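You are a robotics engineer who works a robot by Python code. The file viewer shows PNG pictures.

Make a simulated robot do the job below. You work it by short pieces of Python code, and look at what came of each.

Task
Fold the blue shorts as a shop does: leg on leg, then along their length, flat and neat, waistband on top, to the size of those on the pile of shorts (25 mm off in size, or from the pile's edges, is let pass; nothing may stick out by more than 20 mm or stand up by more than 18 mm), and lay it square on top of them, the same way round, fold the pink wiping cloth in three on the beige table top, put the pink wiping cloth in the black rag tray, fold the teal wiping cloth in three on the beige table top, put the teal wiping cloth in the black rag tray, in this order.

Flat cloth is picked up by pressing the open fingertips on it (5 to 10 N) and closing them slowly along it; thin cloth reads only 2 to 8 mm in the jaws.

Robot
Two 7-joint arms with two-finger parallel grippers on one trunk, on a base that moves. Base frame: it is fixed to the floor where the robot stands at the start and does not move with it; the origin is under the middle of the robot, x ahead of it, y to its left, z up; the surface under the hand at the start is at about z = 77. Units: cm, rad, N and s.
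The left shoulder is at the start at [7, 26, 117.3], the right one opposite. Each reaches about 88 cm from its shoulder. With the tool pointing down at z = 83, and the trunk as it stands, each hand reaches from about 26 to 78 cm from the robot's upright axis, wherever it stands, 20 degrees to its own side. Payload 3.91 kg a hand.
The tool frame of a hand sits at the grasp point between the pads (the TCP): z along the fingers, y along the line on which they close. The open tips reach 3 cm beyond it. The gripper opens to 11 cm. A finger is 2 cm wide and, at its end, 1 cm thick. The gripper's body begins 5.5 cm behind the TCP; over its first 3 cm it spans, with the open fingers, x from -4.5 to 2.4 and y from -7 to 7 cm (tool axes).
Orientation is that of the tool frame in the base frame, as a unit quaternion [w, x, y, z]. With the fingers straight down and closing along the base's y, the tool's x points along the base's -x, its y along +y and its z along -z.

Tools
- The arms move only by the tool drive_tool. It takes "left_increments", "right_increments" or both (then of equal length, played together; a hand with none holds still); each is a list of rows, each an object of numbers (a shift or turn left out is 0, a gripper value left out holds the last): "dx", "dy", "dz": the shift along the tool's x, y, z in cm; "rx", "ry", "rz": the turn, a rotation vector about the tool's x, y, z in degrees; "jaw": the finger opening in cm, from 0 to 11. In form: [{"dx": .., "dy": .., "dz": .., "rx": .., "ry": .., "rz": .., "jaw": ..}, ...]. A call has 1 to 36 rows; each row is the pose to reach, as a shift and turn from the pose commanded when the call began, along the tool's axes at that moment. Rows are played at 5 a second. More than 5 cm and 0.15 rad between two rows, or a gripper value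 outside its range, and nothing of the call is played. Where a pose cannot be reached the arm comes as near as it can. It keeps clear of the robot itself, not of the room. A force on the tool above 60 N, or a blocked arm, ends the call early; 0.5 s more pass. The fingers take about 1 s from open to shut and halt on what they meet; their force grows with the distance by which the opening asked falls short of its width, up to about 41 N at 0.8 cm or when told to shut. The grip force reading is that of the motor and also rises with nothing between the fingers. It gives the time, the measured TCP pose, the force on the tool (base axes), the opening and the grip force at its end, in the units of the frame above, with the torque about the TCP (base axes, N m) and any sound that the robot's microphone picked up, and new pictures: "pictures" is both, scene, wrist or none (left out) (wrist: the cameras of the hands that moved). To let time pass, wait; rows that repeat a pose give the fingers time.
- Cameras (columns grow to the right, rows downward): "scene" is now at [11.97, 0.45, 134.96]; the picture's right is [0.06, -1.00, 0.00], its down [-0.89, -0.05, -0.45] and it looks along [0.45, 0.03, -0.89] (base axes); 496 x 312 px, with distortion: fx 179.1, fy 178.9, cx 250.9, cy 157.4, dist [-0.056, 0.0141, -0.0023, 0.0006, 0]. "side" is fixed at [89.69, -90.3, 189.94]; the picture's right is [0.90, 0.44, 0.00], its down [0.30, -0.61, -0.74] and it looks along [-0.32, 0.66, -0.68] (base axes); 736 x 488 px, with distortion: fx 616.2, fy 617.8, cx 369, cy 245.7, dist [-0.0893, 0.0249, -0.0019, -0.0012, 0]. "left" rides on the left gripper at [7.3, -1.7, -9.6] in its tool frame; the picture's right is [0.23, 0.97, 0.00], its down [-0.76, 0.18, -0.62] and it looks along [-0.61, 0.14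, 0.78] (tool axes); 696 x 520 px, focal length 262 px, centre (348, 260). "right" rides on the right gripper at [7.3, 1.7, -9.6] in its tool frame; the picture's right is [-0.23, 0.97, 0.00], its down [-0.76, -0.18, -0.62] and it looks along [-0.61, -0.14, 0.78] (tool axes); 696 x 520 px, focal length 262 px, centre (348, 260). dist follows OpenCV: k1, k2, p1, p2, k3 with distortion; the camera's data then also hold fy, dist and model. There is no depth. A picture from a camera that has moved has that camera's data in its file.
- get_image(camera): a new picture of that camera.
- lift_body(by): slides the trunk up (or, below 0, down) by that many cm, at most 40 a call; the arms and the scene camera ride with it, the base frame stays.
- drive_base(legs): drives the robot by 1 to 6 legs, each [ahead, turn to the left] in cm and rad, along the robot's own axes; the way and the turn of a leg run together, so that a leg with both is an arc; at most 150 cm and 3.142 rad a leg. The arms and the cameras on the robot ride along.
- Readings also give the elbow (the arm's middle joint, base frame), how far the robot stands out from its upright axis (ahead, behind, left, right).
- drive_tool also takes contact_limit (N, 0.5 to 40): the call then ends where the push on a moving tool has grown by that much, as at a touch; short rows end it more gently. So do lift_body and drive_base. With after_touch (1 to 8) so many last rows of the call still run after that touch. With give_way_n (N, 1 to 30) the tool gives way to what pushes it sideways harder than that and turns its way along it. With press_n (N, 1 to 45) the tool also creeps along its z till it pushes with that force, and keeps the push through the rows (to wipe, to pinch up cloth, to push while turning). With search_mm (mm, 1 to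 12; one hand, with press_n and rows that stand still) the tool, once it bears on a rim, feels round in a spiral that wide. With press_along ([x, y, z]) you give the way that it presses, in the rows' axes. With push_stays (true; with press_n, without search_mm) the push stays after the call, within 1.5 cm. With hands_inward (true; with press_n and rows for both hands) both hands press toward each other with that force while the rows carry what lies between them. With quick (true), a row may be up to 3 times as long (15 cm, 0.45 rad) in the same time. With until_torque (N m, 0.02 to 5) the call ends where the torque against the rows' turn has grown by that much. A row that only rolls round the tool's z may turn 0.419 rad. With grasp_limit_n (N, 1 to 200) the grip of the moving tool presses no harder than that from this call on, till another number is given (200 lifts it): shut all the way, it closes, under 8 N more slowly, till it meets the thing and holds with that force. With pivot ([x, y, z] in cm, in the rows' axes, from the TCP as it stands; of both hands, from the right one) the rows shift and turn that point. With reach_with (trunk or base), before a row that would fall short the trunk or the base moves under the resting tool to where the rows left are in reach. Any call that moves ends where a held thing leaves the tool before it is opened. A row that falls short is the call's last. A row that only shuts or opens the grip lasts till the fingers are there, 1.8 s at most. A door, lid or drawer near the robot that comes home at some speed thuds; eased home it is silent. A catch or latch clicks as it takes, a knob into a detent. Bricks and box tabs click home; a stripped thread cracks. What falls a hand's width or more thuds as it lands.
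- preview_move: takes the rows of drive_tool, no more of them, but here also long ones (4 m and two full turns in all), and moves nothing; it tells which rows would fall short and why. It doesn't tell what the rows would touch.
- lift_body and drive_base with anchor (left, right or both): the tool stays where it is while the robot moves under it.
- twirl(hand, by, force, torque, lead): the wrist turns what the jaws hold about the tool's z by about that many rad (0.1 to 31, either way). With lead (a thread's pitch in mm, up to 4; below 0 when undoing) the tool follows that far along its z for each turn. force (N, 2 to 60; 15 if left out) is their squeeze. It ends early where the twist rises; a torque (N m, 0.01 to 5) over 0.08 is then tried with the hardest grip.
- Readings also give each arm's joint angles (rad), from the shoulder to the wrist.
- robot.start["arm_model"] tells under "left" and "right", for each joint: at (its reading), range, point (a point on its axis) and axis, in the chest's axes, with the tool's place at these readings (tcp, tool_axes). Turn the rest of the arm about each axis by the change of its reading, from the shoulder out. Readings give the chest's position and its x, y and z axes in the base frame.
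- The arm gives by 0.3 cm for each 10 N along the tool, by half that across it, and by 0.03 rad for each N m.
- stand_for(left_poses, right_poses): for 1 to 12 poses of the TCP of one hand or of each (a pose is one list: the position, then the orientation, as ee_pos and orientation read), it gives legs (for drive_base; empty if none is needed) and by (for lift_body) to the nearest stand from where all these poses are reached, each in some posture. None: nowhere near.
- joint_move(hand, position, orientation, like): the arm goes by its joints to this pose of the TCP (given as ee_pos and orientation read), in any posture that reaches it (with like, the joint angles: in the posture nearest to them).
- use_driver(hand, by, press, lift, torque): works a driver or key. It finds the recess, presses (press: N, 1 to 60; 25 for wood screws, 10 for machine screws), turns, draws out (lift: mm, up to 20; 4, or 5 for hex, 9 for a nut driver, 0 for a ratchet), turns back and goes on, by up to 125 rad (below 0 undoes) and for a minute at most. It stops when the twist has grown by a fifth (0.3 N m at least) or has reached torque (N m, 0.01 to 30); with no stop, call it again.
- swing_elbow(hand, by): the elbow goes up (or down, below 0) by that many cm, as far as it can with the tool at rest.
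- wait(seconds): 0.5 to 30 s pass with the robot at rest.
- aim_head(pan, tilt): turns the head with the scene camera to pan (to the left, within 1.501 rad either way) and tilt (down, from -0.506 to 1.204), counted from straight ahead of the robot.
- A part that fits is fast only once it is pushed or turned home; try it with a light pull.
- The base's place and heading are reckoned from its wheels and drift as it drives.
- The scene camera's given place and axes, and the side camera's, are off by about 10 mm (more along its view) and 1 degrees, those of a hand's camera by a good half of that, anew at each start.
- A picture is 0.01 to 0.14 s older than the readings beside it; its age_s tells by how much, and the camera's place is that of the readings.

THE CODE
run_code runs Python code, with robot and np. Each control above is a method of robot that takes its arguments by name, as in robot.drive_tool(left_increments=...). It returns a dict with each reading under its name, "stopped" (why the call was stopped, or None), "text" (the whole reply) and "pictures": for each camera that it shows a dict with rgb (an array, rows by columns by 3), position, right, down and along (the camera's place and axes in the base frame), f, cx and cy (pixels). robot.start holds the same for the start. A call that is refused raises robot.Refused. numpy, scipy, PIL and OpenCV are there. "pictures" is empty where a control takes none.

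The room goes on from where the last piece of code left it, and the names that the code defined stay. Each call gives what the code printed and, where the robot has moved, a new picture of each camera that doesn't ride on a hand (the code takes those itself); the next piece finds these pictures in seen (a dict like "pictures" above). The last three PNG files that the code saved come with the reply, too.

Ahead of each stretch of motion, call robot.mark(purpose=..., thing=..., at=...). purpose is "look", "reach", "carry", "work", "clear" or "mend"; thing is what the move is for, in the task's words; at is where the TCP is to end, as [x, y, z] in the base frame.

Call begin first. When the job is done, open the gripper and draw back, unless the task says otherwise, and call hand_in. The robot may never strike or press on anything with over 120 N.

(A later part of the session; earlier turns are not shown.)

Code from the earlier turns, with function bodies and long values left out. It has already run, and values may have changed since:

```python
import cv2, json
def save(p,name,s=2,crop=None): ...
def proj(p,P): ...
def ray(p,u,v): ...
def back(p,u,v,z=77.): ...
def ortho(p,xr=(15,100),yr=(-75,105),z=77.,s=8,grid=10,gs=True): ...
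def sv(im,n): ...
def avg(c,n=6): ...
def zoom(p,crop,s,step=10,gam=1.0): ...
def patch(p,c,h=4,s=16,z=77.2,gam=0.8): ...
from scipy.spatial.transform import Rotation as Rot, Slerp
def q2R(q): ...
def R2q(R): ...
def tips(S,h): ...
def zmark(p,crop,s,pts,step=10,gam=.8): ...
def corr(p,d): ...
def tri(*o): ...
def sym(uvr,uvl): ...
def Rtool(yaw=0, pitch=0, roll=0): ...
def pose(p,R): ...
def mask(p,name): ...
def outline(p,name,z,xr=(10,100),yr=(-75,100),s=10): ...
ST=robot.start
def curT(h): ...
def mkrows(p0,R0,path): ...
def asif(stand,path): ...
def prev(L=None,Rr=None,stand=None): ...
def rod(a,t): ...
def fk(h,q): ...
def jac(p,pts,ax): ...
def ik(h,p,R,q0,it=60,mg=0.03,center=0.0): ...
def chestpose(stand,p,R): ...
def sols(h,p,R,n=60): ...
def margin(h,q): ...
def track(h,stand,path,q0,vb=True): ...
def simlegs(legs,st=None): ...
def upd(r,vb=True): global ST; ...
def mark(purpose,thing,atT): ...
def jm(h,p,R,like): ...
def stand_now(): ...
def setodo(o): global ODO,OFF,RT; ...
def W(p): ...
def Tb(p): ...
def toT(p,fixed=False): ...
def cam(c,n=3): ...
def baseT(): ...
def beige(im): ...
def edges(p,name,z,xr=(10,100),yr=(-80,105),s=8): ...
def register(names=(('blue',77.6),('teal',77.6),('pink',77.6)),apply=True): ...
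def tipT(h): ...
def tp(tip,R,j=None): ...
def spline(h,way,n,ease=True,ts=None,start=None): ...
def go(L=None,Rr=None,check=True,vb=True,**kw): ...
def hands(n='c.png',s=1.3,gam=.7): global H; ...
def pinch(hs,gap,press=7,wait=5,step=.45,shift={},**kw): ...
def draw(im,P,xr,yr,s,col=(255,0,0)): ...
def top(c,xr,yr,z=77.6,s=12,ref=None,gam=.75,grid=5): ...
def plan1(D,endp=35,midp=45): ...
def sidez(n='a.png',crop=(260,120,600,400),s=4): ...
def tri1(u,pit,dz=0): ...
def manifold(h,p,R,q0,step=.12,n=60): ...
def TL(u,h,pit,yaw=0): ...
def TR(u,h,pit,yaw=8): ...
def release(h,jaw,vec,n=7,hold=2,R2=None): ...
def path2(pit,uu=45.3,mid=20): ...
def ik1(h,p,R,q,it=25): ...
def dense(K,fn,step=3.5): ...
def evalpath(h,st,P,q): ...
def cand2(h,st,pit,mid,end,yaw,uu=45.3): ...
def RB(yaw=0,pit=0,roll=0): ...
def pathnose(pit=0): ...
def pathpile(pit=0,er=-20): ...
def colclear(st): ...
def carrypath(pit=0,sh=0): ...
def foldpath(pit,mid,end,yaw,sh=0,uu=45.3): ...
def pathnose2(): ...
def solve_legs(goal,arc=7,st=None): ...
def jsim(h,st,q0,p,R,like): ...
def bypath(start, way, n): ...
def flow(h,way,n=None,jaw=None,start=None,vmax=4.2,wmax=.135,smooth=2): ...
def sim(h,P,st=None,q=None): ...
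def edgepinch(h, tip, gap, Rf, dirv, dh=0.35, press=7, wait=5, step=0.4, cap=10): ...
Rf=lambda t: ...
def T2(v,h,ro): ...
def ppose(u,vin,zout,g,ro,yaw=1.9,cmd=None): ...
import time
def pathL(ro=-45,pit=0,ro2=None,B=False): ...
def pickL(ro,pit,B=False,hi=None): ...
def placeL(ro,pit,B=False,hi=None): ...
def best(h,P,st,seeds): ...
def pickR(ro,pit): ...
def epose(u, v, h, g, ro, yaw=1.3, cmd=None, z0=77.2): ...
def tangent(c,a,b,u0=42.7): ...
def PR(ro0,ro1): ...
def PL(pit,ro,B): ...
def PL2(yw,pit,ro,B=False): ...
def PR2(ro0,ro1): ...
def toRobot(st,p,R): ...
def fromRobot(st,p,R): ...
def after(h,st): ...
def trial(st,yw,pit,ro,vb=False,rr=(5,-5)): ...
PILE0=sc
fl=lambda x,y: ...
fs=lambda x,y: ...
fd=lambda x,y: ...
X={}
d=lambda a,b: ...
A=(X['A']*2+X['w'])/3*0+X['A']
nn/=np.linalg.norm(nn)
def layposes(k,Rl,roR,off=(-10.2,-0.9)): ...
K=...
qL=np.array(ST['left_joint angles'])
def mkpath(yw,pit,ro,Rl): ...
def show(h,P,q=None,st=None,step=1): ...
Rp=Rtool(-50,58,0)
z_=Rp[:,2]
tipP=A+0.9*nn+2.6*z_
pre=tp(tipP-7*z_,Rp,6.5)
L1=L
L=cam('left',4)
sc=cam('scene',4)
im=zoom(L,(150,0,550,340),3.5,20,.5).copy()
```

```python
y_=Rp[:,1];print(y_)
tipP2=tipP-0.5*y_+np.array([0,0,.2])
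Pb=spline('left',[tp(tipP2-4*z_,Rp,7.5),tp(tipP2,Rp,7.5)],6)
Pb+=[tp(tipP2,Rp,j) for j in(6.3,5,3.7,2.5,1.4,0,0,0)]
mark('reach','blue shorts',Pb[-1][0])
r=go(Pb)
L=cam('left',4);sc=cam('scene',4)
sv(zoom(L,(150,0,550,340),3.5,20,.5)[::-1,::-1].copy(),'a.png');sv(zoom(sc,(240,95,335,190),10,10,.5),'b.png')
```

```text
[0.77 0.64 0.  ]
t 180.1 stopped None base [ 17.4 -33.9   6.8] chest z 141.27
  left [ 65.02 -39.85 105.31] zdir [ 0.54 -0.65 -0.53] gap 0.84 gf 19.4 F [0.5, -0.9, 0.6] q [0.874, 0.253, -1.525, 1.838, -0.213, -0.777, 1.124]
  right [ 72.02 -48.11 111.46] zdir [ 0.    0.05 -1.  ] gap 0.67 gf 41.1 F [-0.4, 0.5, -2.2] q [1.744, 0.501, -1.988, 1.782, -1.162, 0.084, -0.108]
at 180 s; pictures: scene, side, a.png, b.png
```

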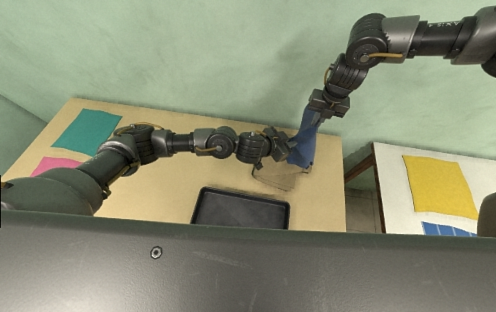

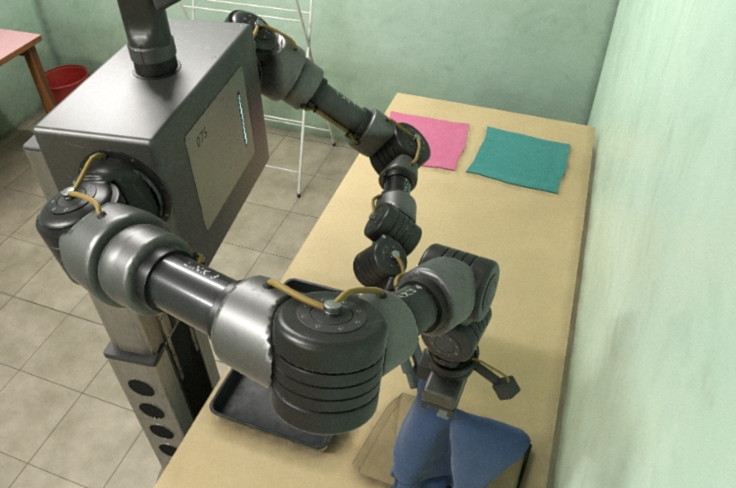

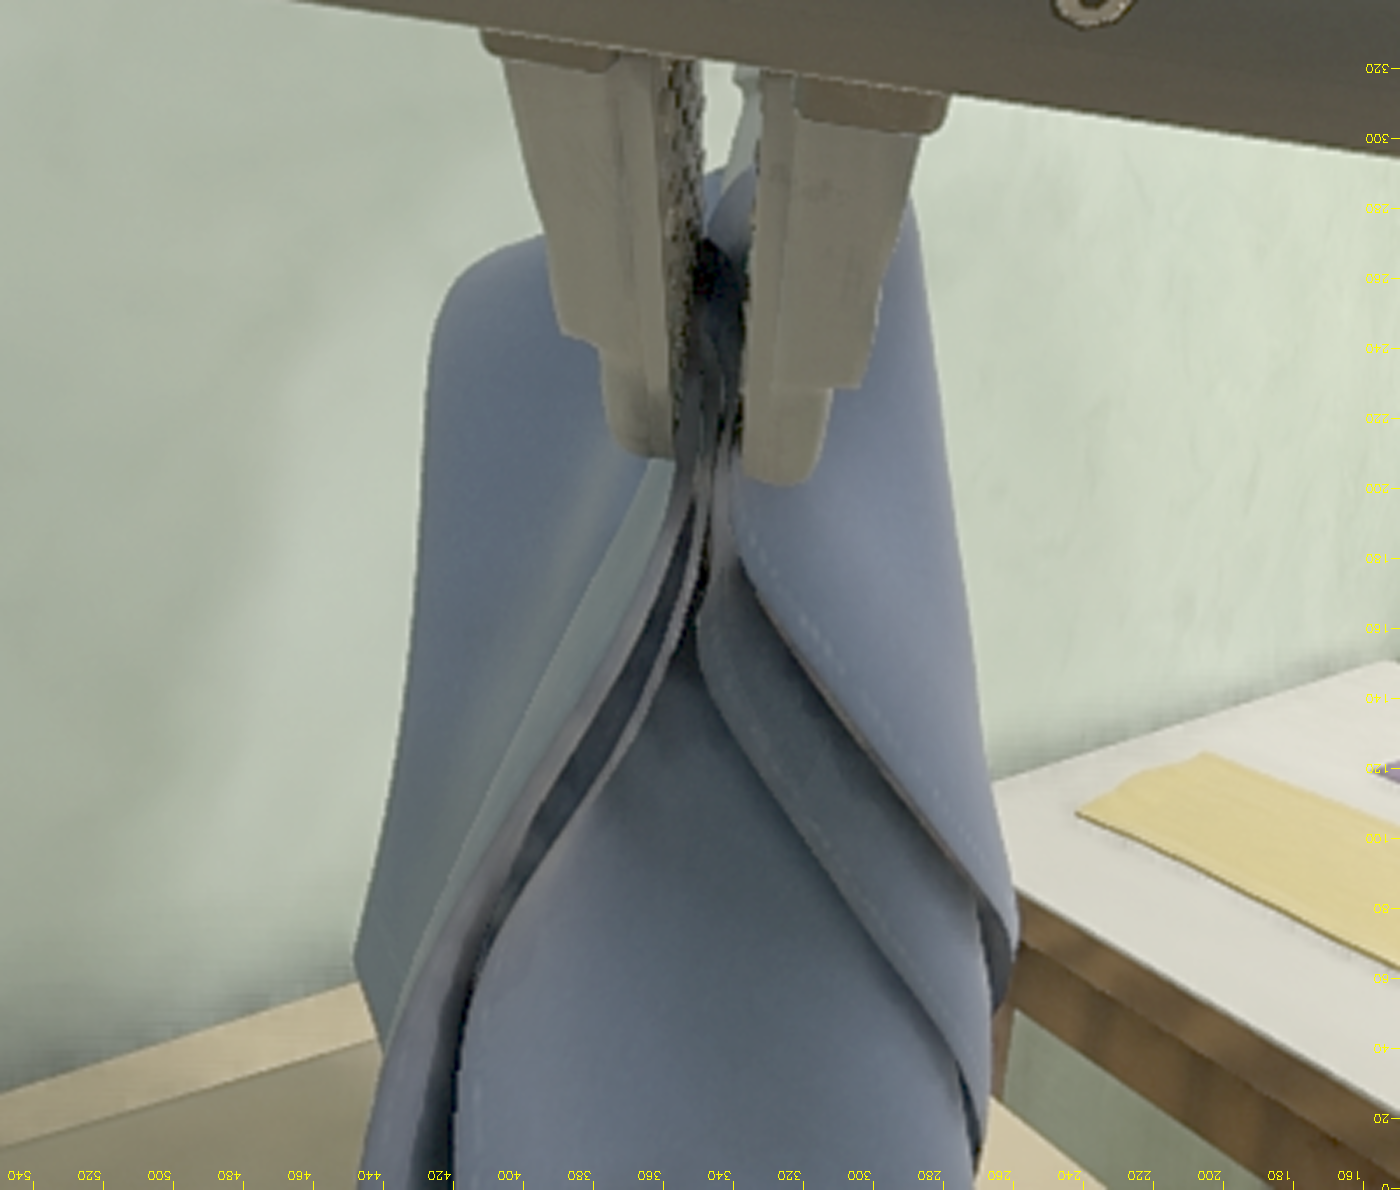

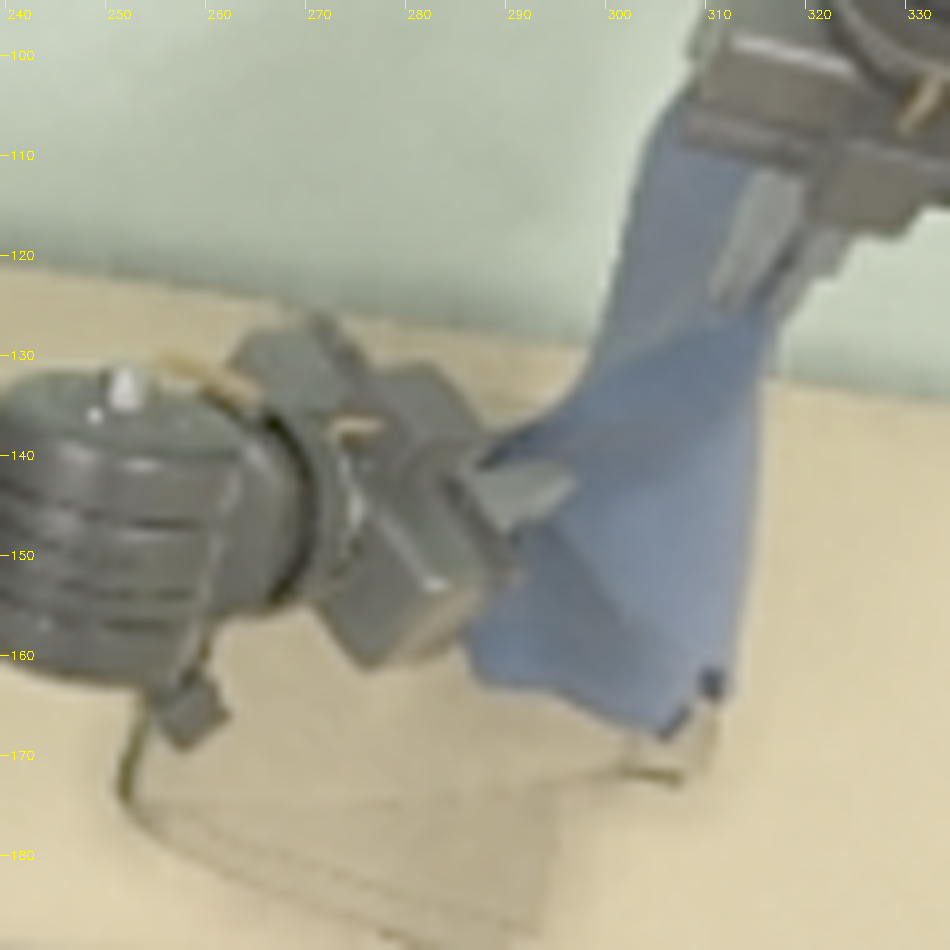

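```python
Rl=Rtool(-18,33,-28)
k=(73.5,-52,108)
wl,wr=layposes(k,Rl,0,off=(-10.2,-0.6))
tl0=tipT('left');mid=tp((tl0+wl[0]+3*wl[1][:,2])/2+np.array([-.7,.8,0]),Slerp([0,1],Rot.from_matrix([curT('left')[1],Rl]))(.5).as_matrix(),0)
Pl=spline('left',[mid,wl],12);Pr=spline('right',[wr],12)
Pl=[(p,R,0) for p,R,_ in Pl];Pr=[(p,R,0) for p,R,_ in Pr]
print([round(float(np.linalg.norm(a[0]+1.7*a[1][:,2]-b[0]-2*b[1][:,2])),1) for a,b in zip(Pl,Pr)])
sim('left',Pl);sim('right',Pr)
mark('carry','blue shorts',wr[0])
r=go(Pl,Pr)
time.sleep(2.5)
L=cam('left',3);sc=cam('scene',4);Rr=cam('right',3);sd=cam('side',3)
sv(np.hstack([zoom(L,(100,0,600,340),2,50,.5)[::-1,::-1],zoom(Rr,(150,0,500,340),2,50,.55)]),'a.png');sv(zoom(sc,(250,85,355,190),9,10,.5),'b.png');sv(zoom(sd,(330,340,560,488),5,20,.6),'c.png')
```

```text
[10.6, 10.7, 10.7, 10.8, 10.8, 10.8, 10.8, 10.8, 10.8, 10.8, 10.8, 10.8]
left rows 12 margin 0.23 jump 0.14 end [ 0.83 -0.18 -1.1   1.64 -1.19 -1.01  2.32]
right rows 12 margin 0.28 jump 0.02 end [ 1.75  0.52 -2.03  1.71 -1.18  0.1  -0.21]
t 183.0 stopped None base [ 17.4 -33.9   6.8] chest z 141.25
  left [ 62.08 -49.74 109.58] zdir [ 0.4  -0.54 -0.74] gap 0.82 gf 17.8 F [0.0, -0.1, -0.9] q [0.819, -0.187, -1.096, 1.632, -1.187, -1.025, 2.313]
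  right [ 73.52 -51.98 111.01] zdir [ 0.  0. -1.] gap 0.67 gf 41.2 F [-0.1, -0.1, -1.2] q [1.751, 0.539, -2.023, 1.724, -1.189, 0.099, -0.208]
at 185 s; pictures: scene, side, a.png, b.png, c.png
```

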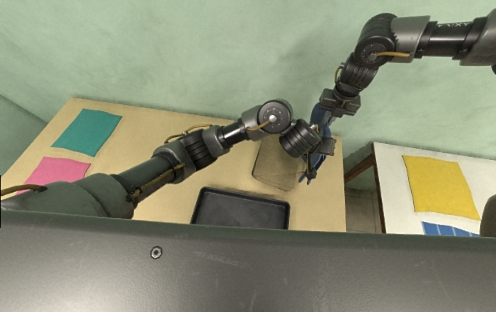

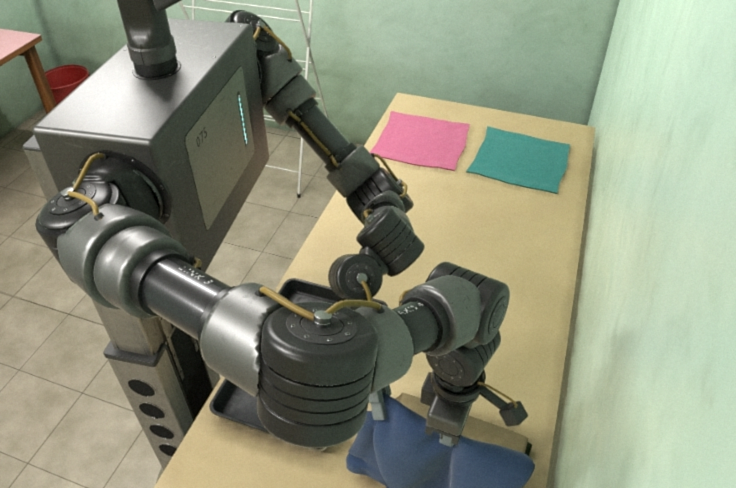

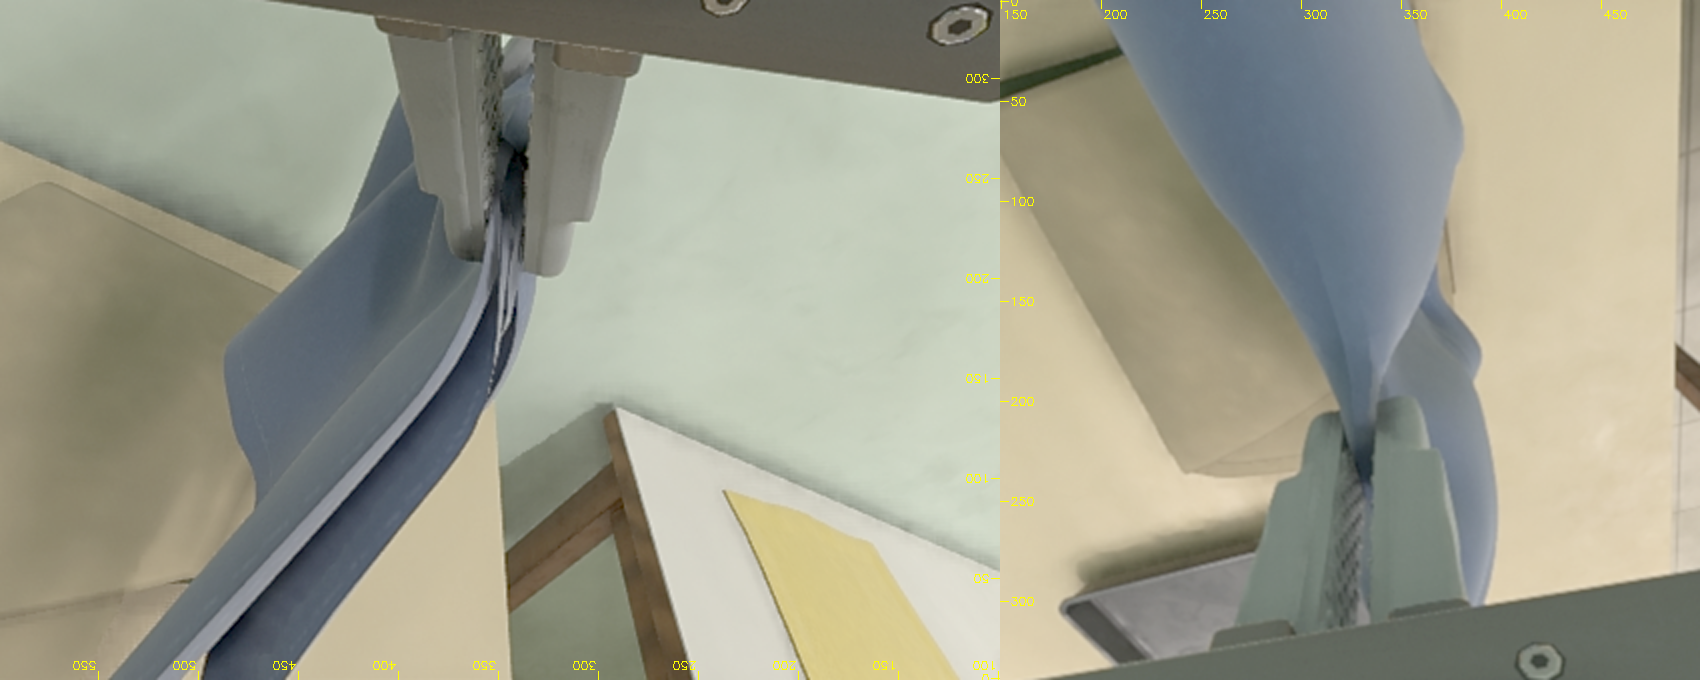

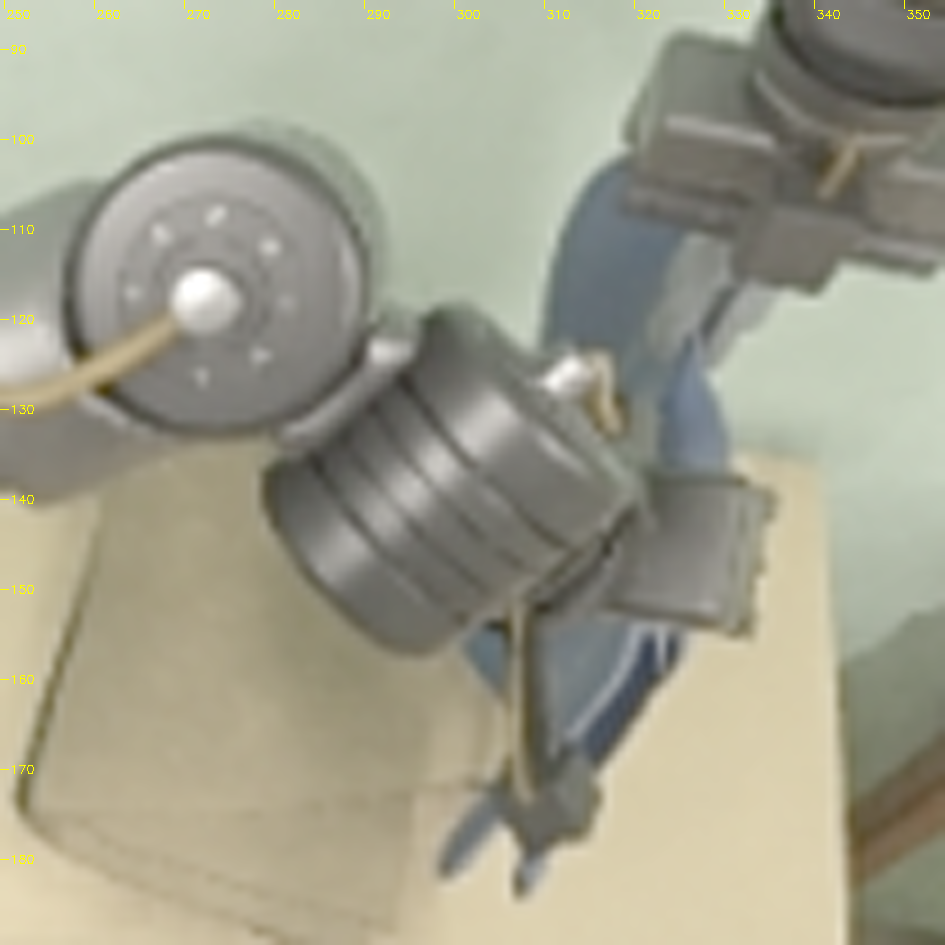

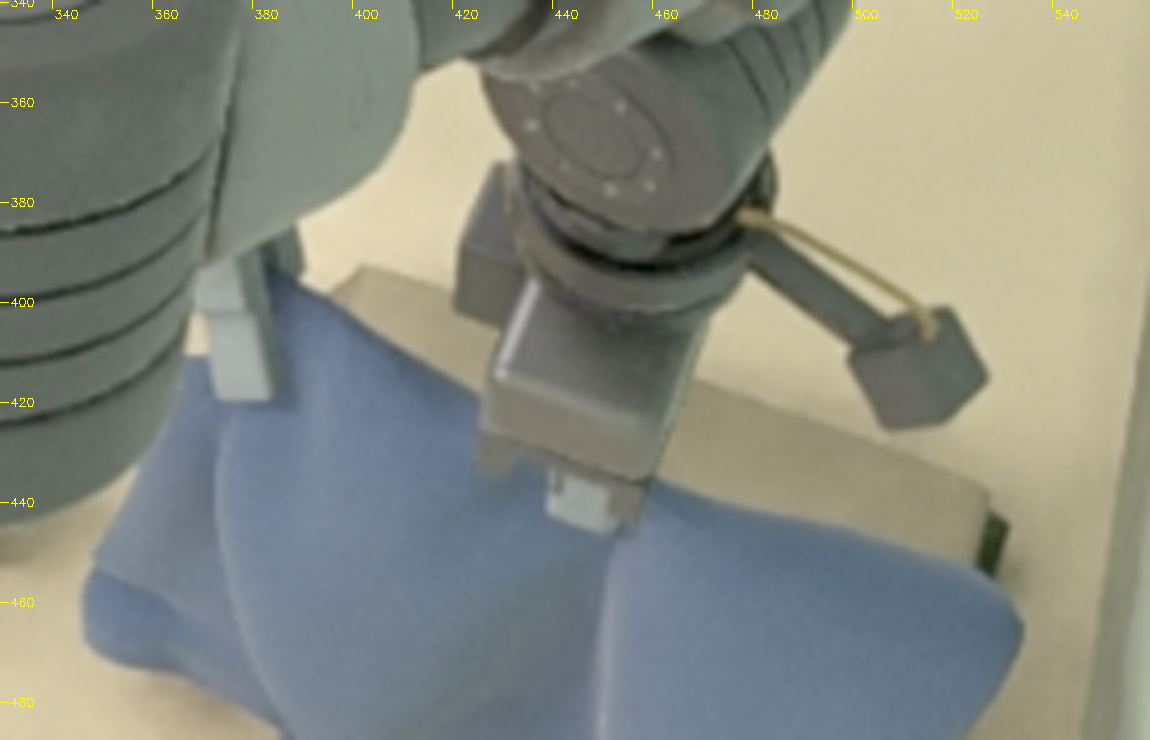

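```python
t=tipT('right');print(t,tipT('left'))
print('inner hem near',tri((sc,(307,183.5)),(sd,(347.5,466))))
print('far nose',tri((sd,(533,464)),(sc,(317,102))))
L=cam('left',4)
sv(zoom(L,(300,0,696,340),3.5,20,.5)[::-1,::-1].copy(),'a.png')
Rr=cam('right',4);sv(zoom(Rr,(100,0,500,340),3,20,.55),'b.png')
a=top(PILE0,(50,92),(-62,-22),79.8,14);b=top(L,(50,92),(-62,-22),79.8,14);c=top(Rr,(50,92),(-62,-22),79.8,14);d=top(L1,(50,92),(-62,-22),79.8,14)
sv(np.vstack([np.hstack([a,b]),np.hstack([c,d])]),'c.png')
```

```text
[ 73.52 -51.97 108.01] [ 63.27 -51.37 107.36]
inner hem near (array([ 57.27, -51.8 ,  88.04]), [0.2, 0.2])
far nose (array([ 87.1 , -50.28, 104.48]), [0.1, 0.1])
at 185 s; pictures: a.png, b.png, c.png
```

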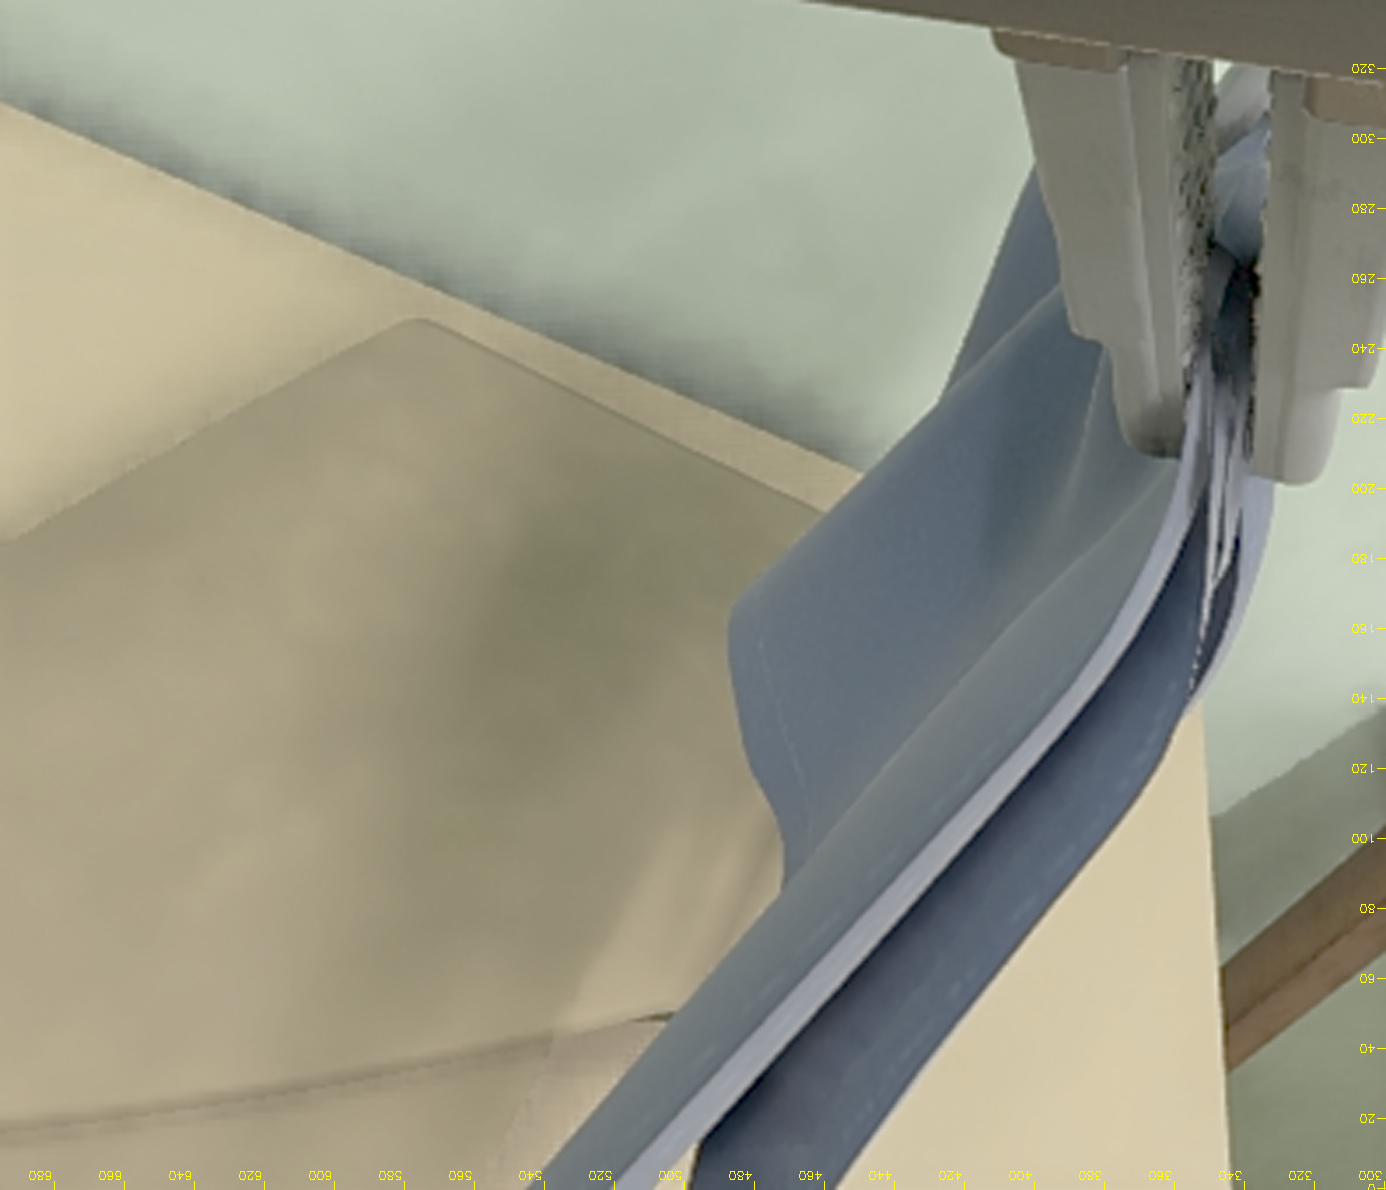

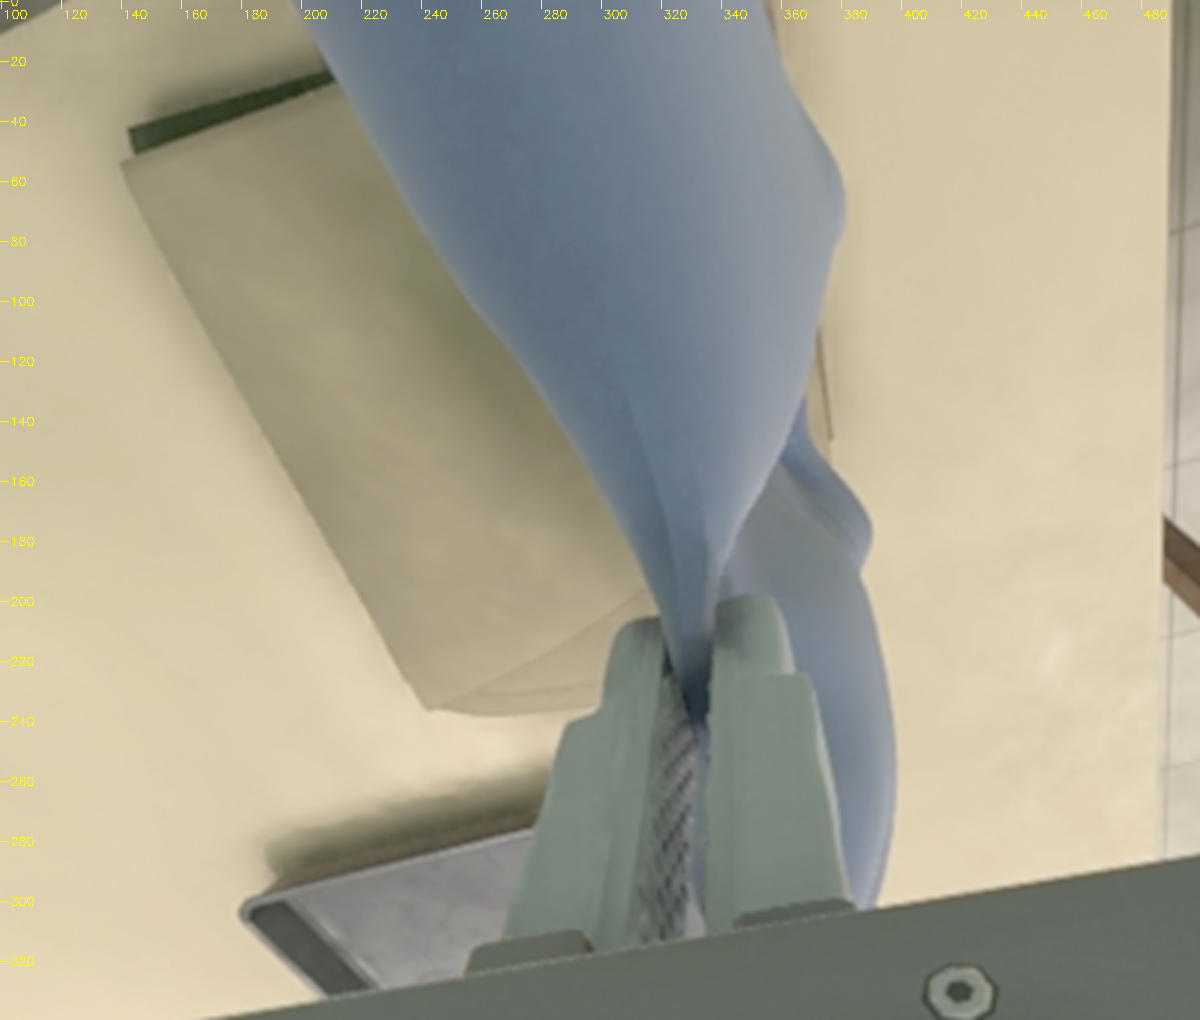

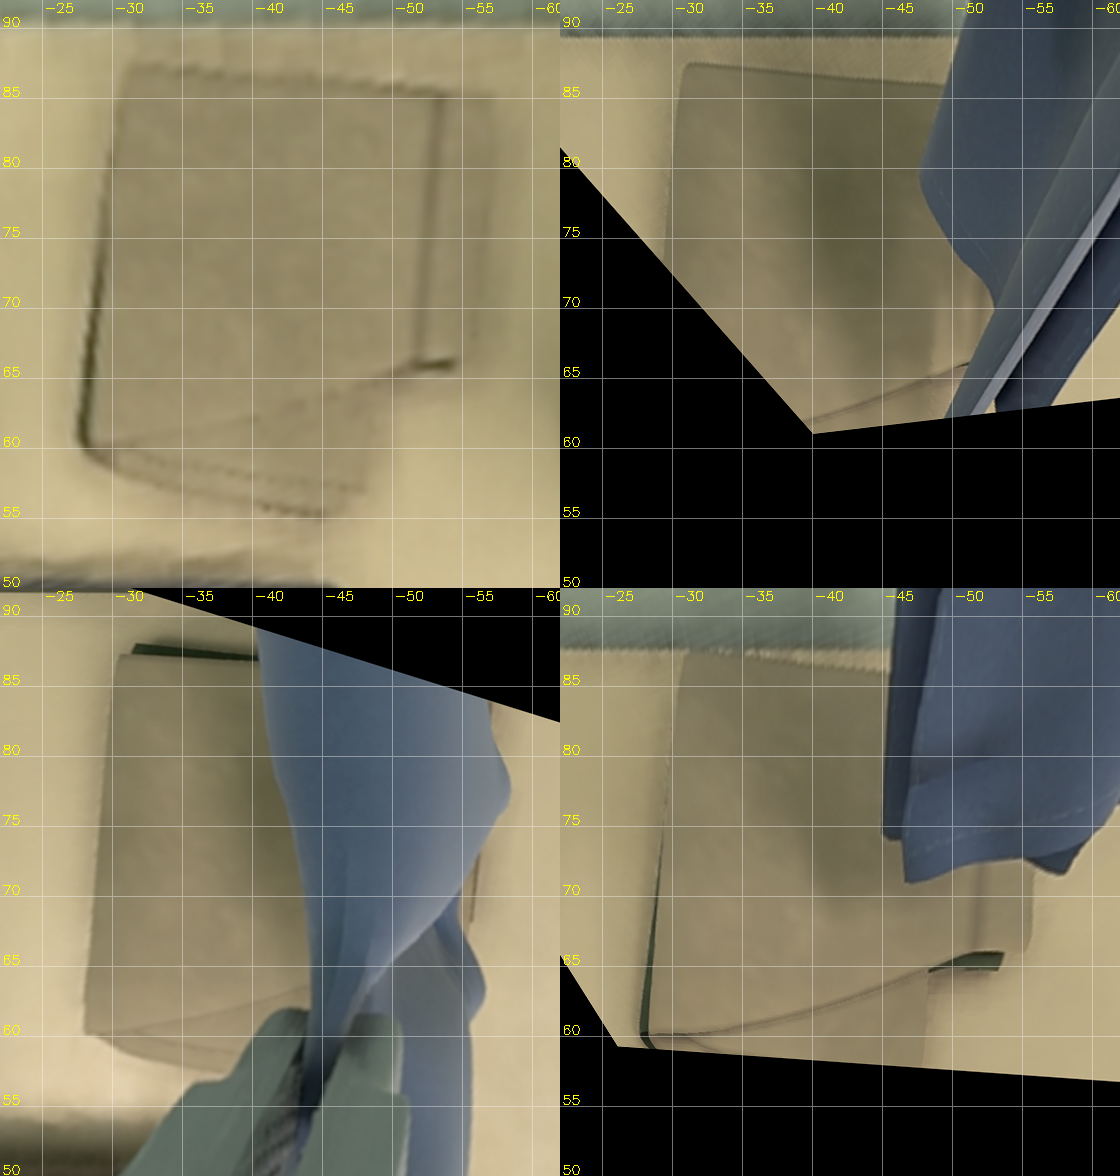

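```python
def lay(k):
    u,v,z,al,roL,roR=k[:6];yw=-5
    a=np.radians(al);du=-10.2*np.cos(a)-0.6*np.sin(a);dz=10.2*np.sin(a)-0.6*np.cos(a)
    dl=k[6] if len(k)>6 else 0
    return tp((u+du,v-du*.087+dl,z+dz),Rtool(-15,33-al,roL),0),tp((u,v,z),RB(yw,-al,roR),0)
def laypath(Ks,n,start=None):
    Wl,Wr=zip(*[lay(k) for k in Ks])
    P=np.array([(curT('right') if start is None else start[1])[0]]+[w[0] for w in Wr]);d=np.linalg.norm(np.diff(P,axis=0),axis=1)+.3;ts=np.r_[0,np.cumsum(d)]/d.sum()
    a=spline('left',Wl,n,ts=ts,start=None if start is None else start[0]);b=spline('right',Wr,n,ts=ts,start=None if start is None else start[1])
    return [(p,R,0) for p,R,_ in a],[(p,R,0) for p,R,_ in b]
K1=[(75.5,-58,106.3,9,-40,-3),(75.8,-59,103.5,9,-42,-3)]
K2=[(75.5,-57.5,101,8,-42,-3),(74,-50,96,4,-42,-5),(73.4,-41,89.5,1,-42,-7),(73.9,-33.5,82.6,0,-45,-8)]
Pl,Pr=laypath(K1,8);Pl2,Pr2=laypath(K2,20,start=(Pl[-1],Pr[-1]))
show('left',Pl+Pl2,step=3);show('right',Pr+Pr2,step=3)
print(prev(Pl+Pl2,Pr+Pr2)['text'][:600])
```

```text
0 [ 63.6 -52.3 107.4] [ 0.82 -0.19 -1.08  1.59 -1.15 -0.98  2.28] 0.0 0.21 2
3 [ 65.  -56.1 107.3] [ 0.83 -0.25 -1.03  1.4  -1.05 -0.79  2.17] 0.0 0.15 2
6 [ 65.6 -58.  105.5] [ 0.81 -0.26 -1.06  1.3  -0.91 -0.7   2.05] 0.0 0.14 2
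9 [ 65.4 -57.2 102.7] [ 0.76 -0.22 -1.1   1.3  -0.82 -0.67  1.98] 0.0 0.18 2
12 [ 64.7 -54.   99.5] [ 0.69 -0.12 -1.14  1.38 -0.72 -0.67  1.92] 0.0 0.28 2
15 [ 63.8 -48.9  96. ] [ 0.61  0.02 -1.17  1.5  -0.6  -0.64  1.84] 0.0 0.43 2
18 [ 63.3 -43.7  92. ] [ 0.55  0.15 -1.2   1.53 -0.48 -0.57  1.73] 0.0 0.55 2
21 [ 63.2 -38.9  88. ] [ 0.5   0.25 -1.2   1.49 -0.41 -0.44  1.64] 0.0 0.65 2
24 [ 63.4 -35.   84.4] [ 0.47  0.3  -1.2   1.4  -0.37 -0.28  1.59] 0.0 0.7 2
27 [ 63.7 -32.6  82. ] [ 0.46  0.32 -1.2   1.3  -0.35 -0.15  1.55] 0.02 0.72 2
0 [ 73.9 -53.  108. ] [ 1.75  0.53 -2.03  1.67 -1.2   0.15 -0.25] 0.0 0.27 5
3 [ 75.2 -57.  107. ] [ 1.73  0.51 -2.1   1.46 -1.24  0.3  -0.44] 0.0 0.22 5
6 [ 75.8 -58.9 104.4] [ 1.69  0.51 -2.13  1.38 -1.21  0.3  -0.5 ] 0.0 0.25 5
9 [ 75.6 -58.1 101.8] [ 1.64  0.5  -2.14  1.37 -1.17  0.26 -0.49] 0.02 0.29 5
12 [ 74.9 -54.9  98.9] [ 1.58  0.44 -2.12  1.39 -1.13  0.18 -0.41] 0.0 0.33 5
15 [ 74.  -49.8  95.9] [ 1.51  0.32 -2.11  1.37 -1.12  0.09 -0.3 ] 0.0 0.35 5
18 [ 73.5 -44.6  92.2] [ 1.43  0.17 -2.12  1.25 -1.1   0.05 -0.24] 0.0 0.37 5
21 [ 73.4 -39.7  88.5] [ 1.34  0.01 -2.16  1.03 -1.08  0.07 -0.26] 0.0 0.39 5
24 [ 73.6 -35.9  85. ] [ 1.24 -0.17 -2.23  0.71 -1.05  0.16 -0.33] 0.01 0.24 2
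27 [ 73.9 -33.5  82.6] [ 1.11 -0.36 -2.54  0.31 -0.97  0.47 -0.34] 0.07 0.03 3
every row is in reach
at 185 s; pictures: scene, side
```

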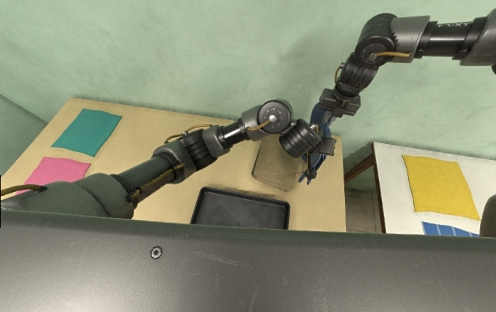

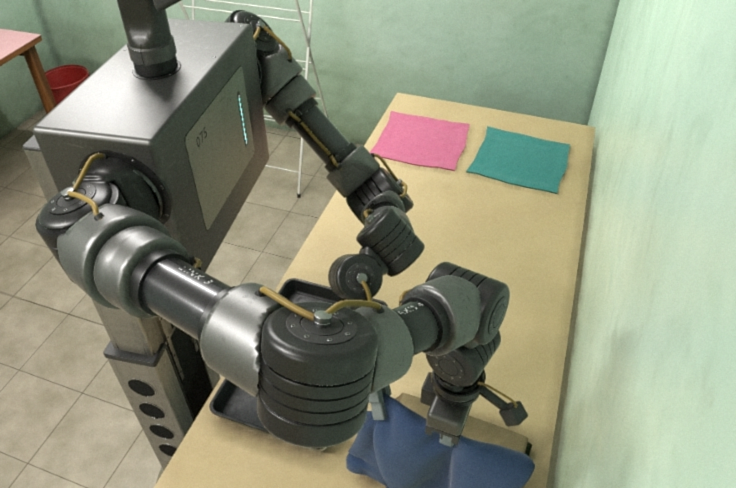

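```python
K1=[(75.5,-58,107,9,-40,-3),(75.8,-59,104.3,9,-42,-3)]
Pl,Pr=laypath(K1,10)
mark('carry','blue shorts',Pr[-1][0])
r=go(Pl,Pr)
time.sleep(2)
def look4():
    global L,sc,Rr,sd
    L=cam('left',3);sc=cam('scene',4);Rr=cam('right',3);sd=cam('side',3)
    sv(zoom(L,(200,0,696,340),3,20,.5)[::-1,::-1].copy(),'a.png');sv(zoom(Rr,(100,0,600,340),2.6,20,.55),'c.png');sv(zoom(sc,(235,95,355,200),9,10,.5),'b.png')
look4()
```

```text
t 187.5 stopped None base [ 17.4 -33.9   6.8] chest z 141.23
  left [ 65.   -56.01 107.41] zdir [ 0.24 -0.69 -0.68] gap 0.82 gf 17.9 F [0.1, -0.6, -0.5] q [0.81, -0.267, -1.066, 1.288, -0.897, -0.691, 2.049]
  right [ 76.21 -58.89 107.35] zdir [-0.16 -0.04 -0.99] gap 0.67 gf 40.7 F [0.3, -0.4, -1.0] q [1.696, 0.527, -2.147, 1.405, -1.206, 0.298, -0.492]
at 190 s; pictures: scene, side, a.png, c.png, b.png
```

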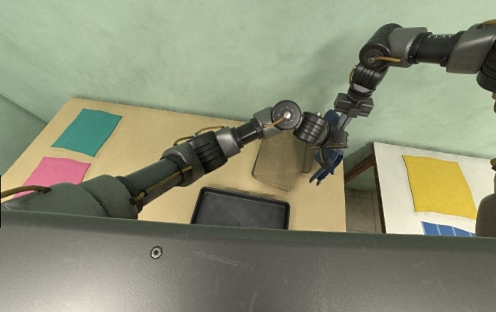

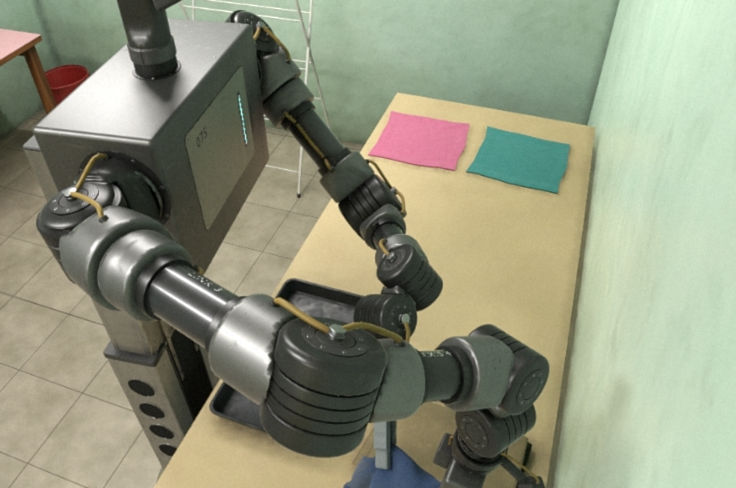

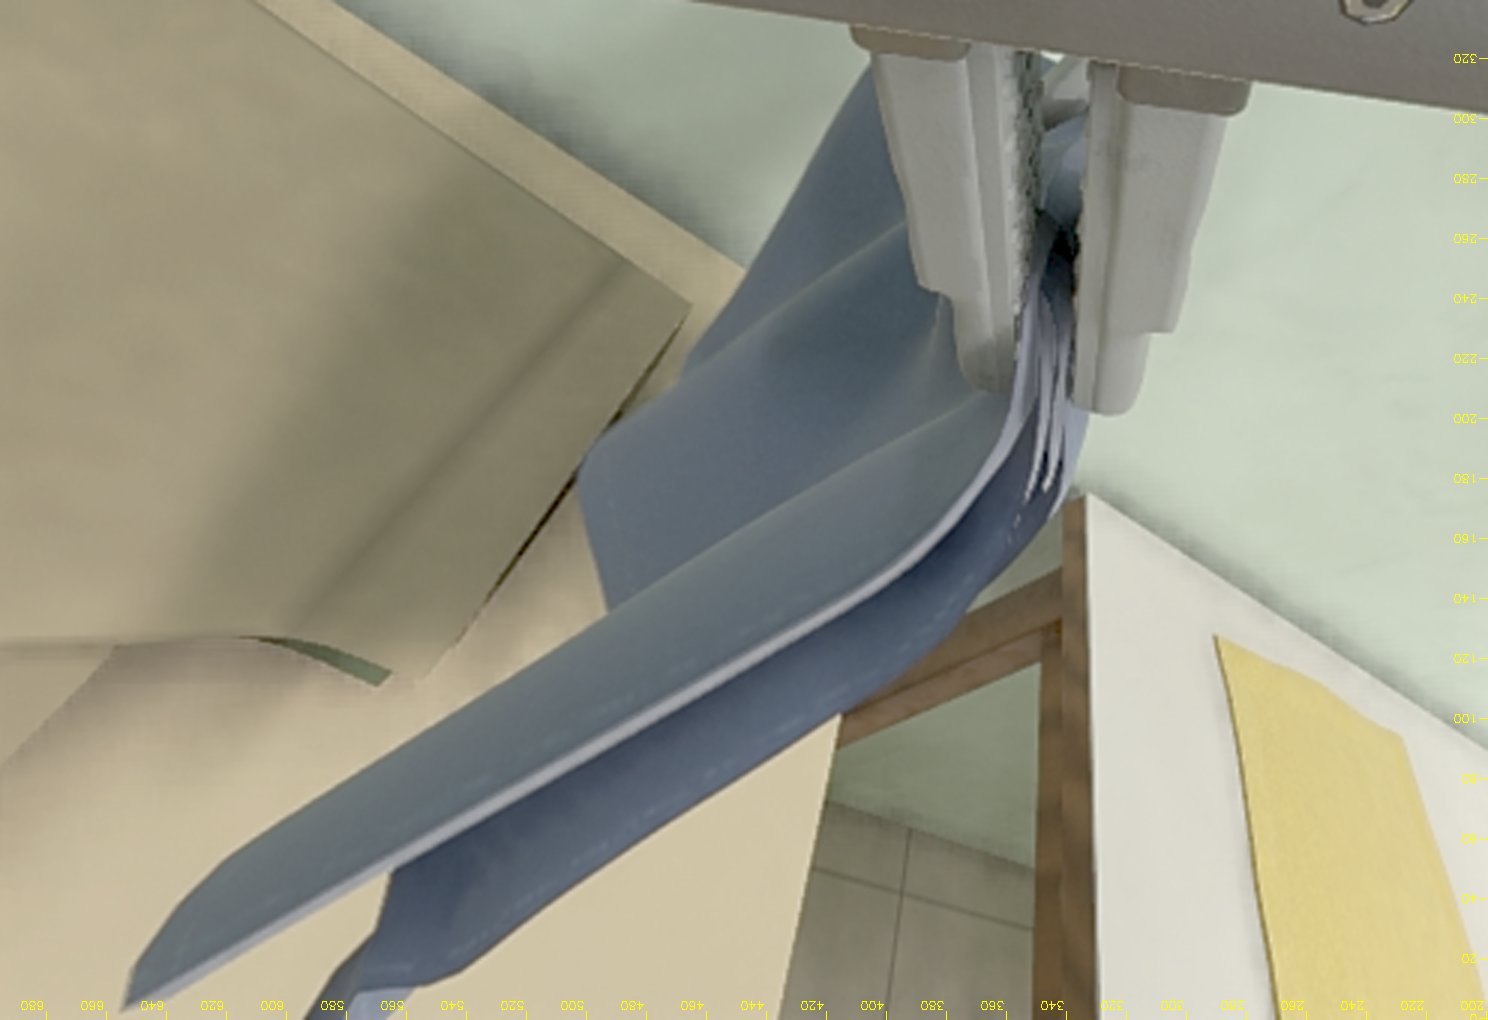

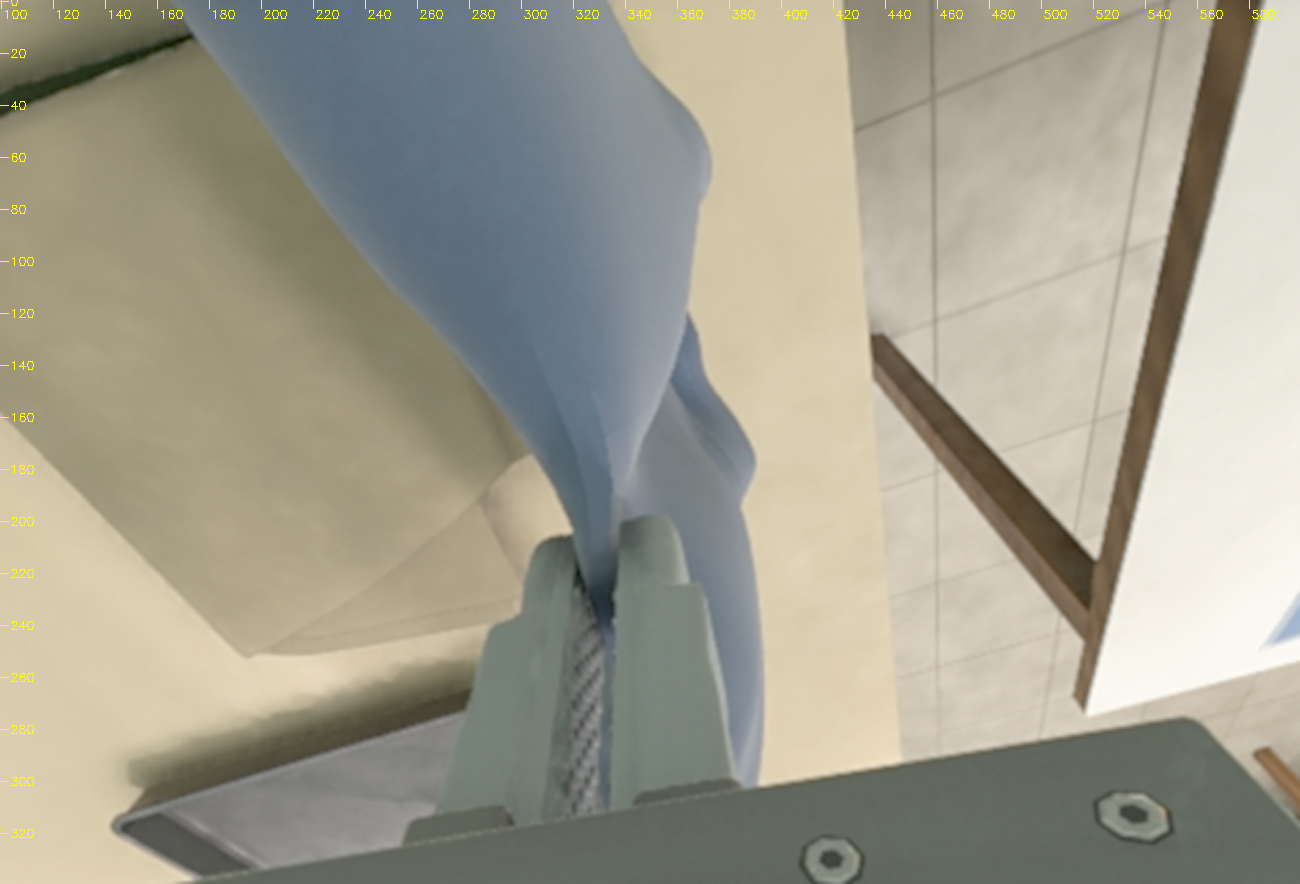

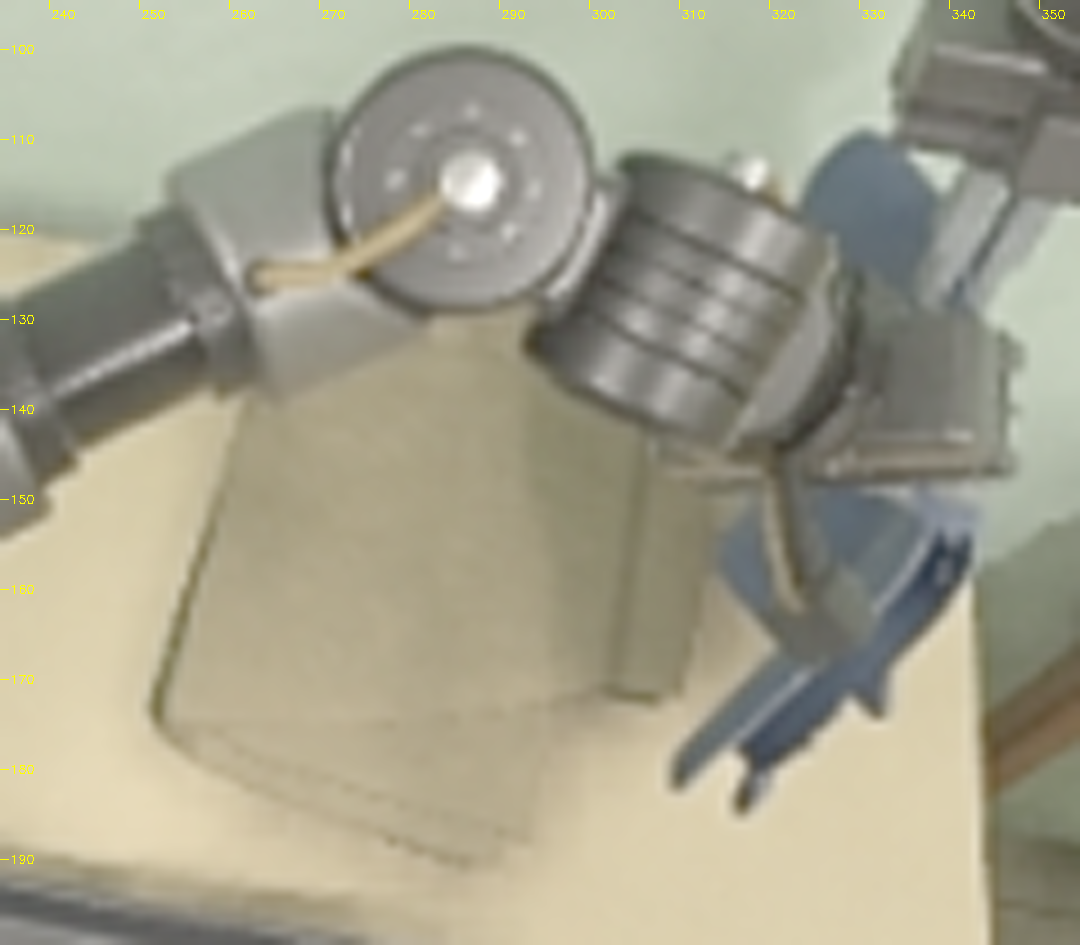

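```python
print('ridge',tri((L,(501,186.5)),(sc,(314.5,157))),'near outer',tri((L,(655,3)),(sc,(309.5,182))))
K2=[(75.7,-58.3,101,8,-42,-3),(74.6,-53,97,5,-42,-4),(73.6,-44,92,2,-42,-5)]
Pl,Pr=laypath(K2,14)
mark('carry','blue shorts',Pr[-1][0])
r=go(Pl,Pr)
look4()
```

```text
ridge (array([ 70.58, -54.98,  87.61]), [0.03, 0.03]) near outer (array([ 57.89, -52.87,  88.21]), [0.03, 0.03])
t 193.2 stopped None base [ 17.4 -33.9   6.8] chest z 141.21
  left [ 62.26 -41.05  93.61] zdir [ 0.35 -0.69 -0.63] gap 0.82 gf 18.2 F [0.3, -0.5, 0.0] q [0.555, 0.164, -1.216, 1.531, -0.476, -0.546, 1.747]
  right [ 73.74 -43.72  94.98] zdir [-0.05 -0.08 -1.  ] gap 0.67 gf 41.0 F [0.2, -0.5, -0.7] q [1.433, 0.183, -2.124, 1.253, -1.075, 0.061, -0.244]
at 193 s; pictures: scene, side, a.png, c.png, b.png
```

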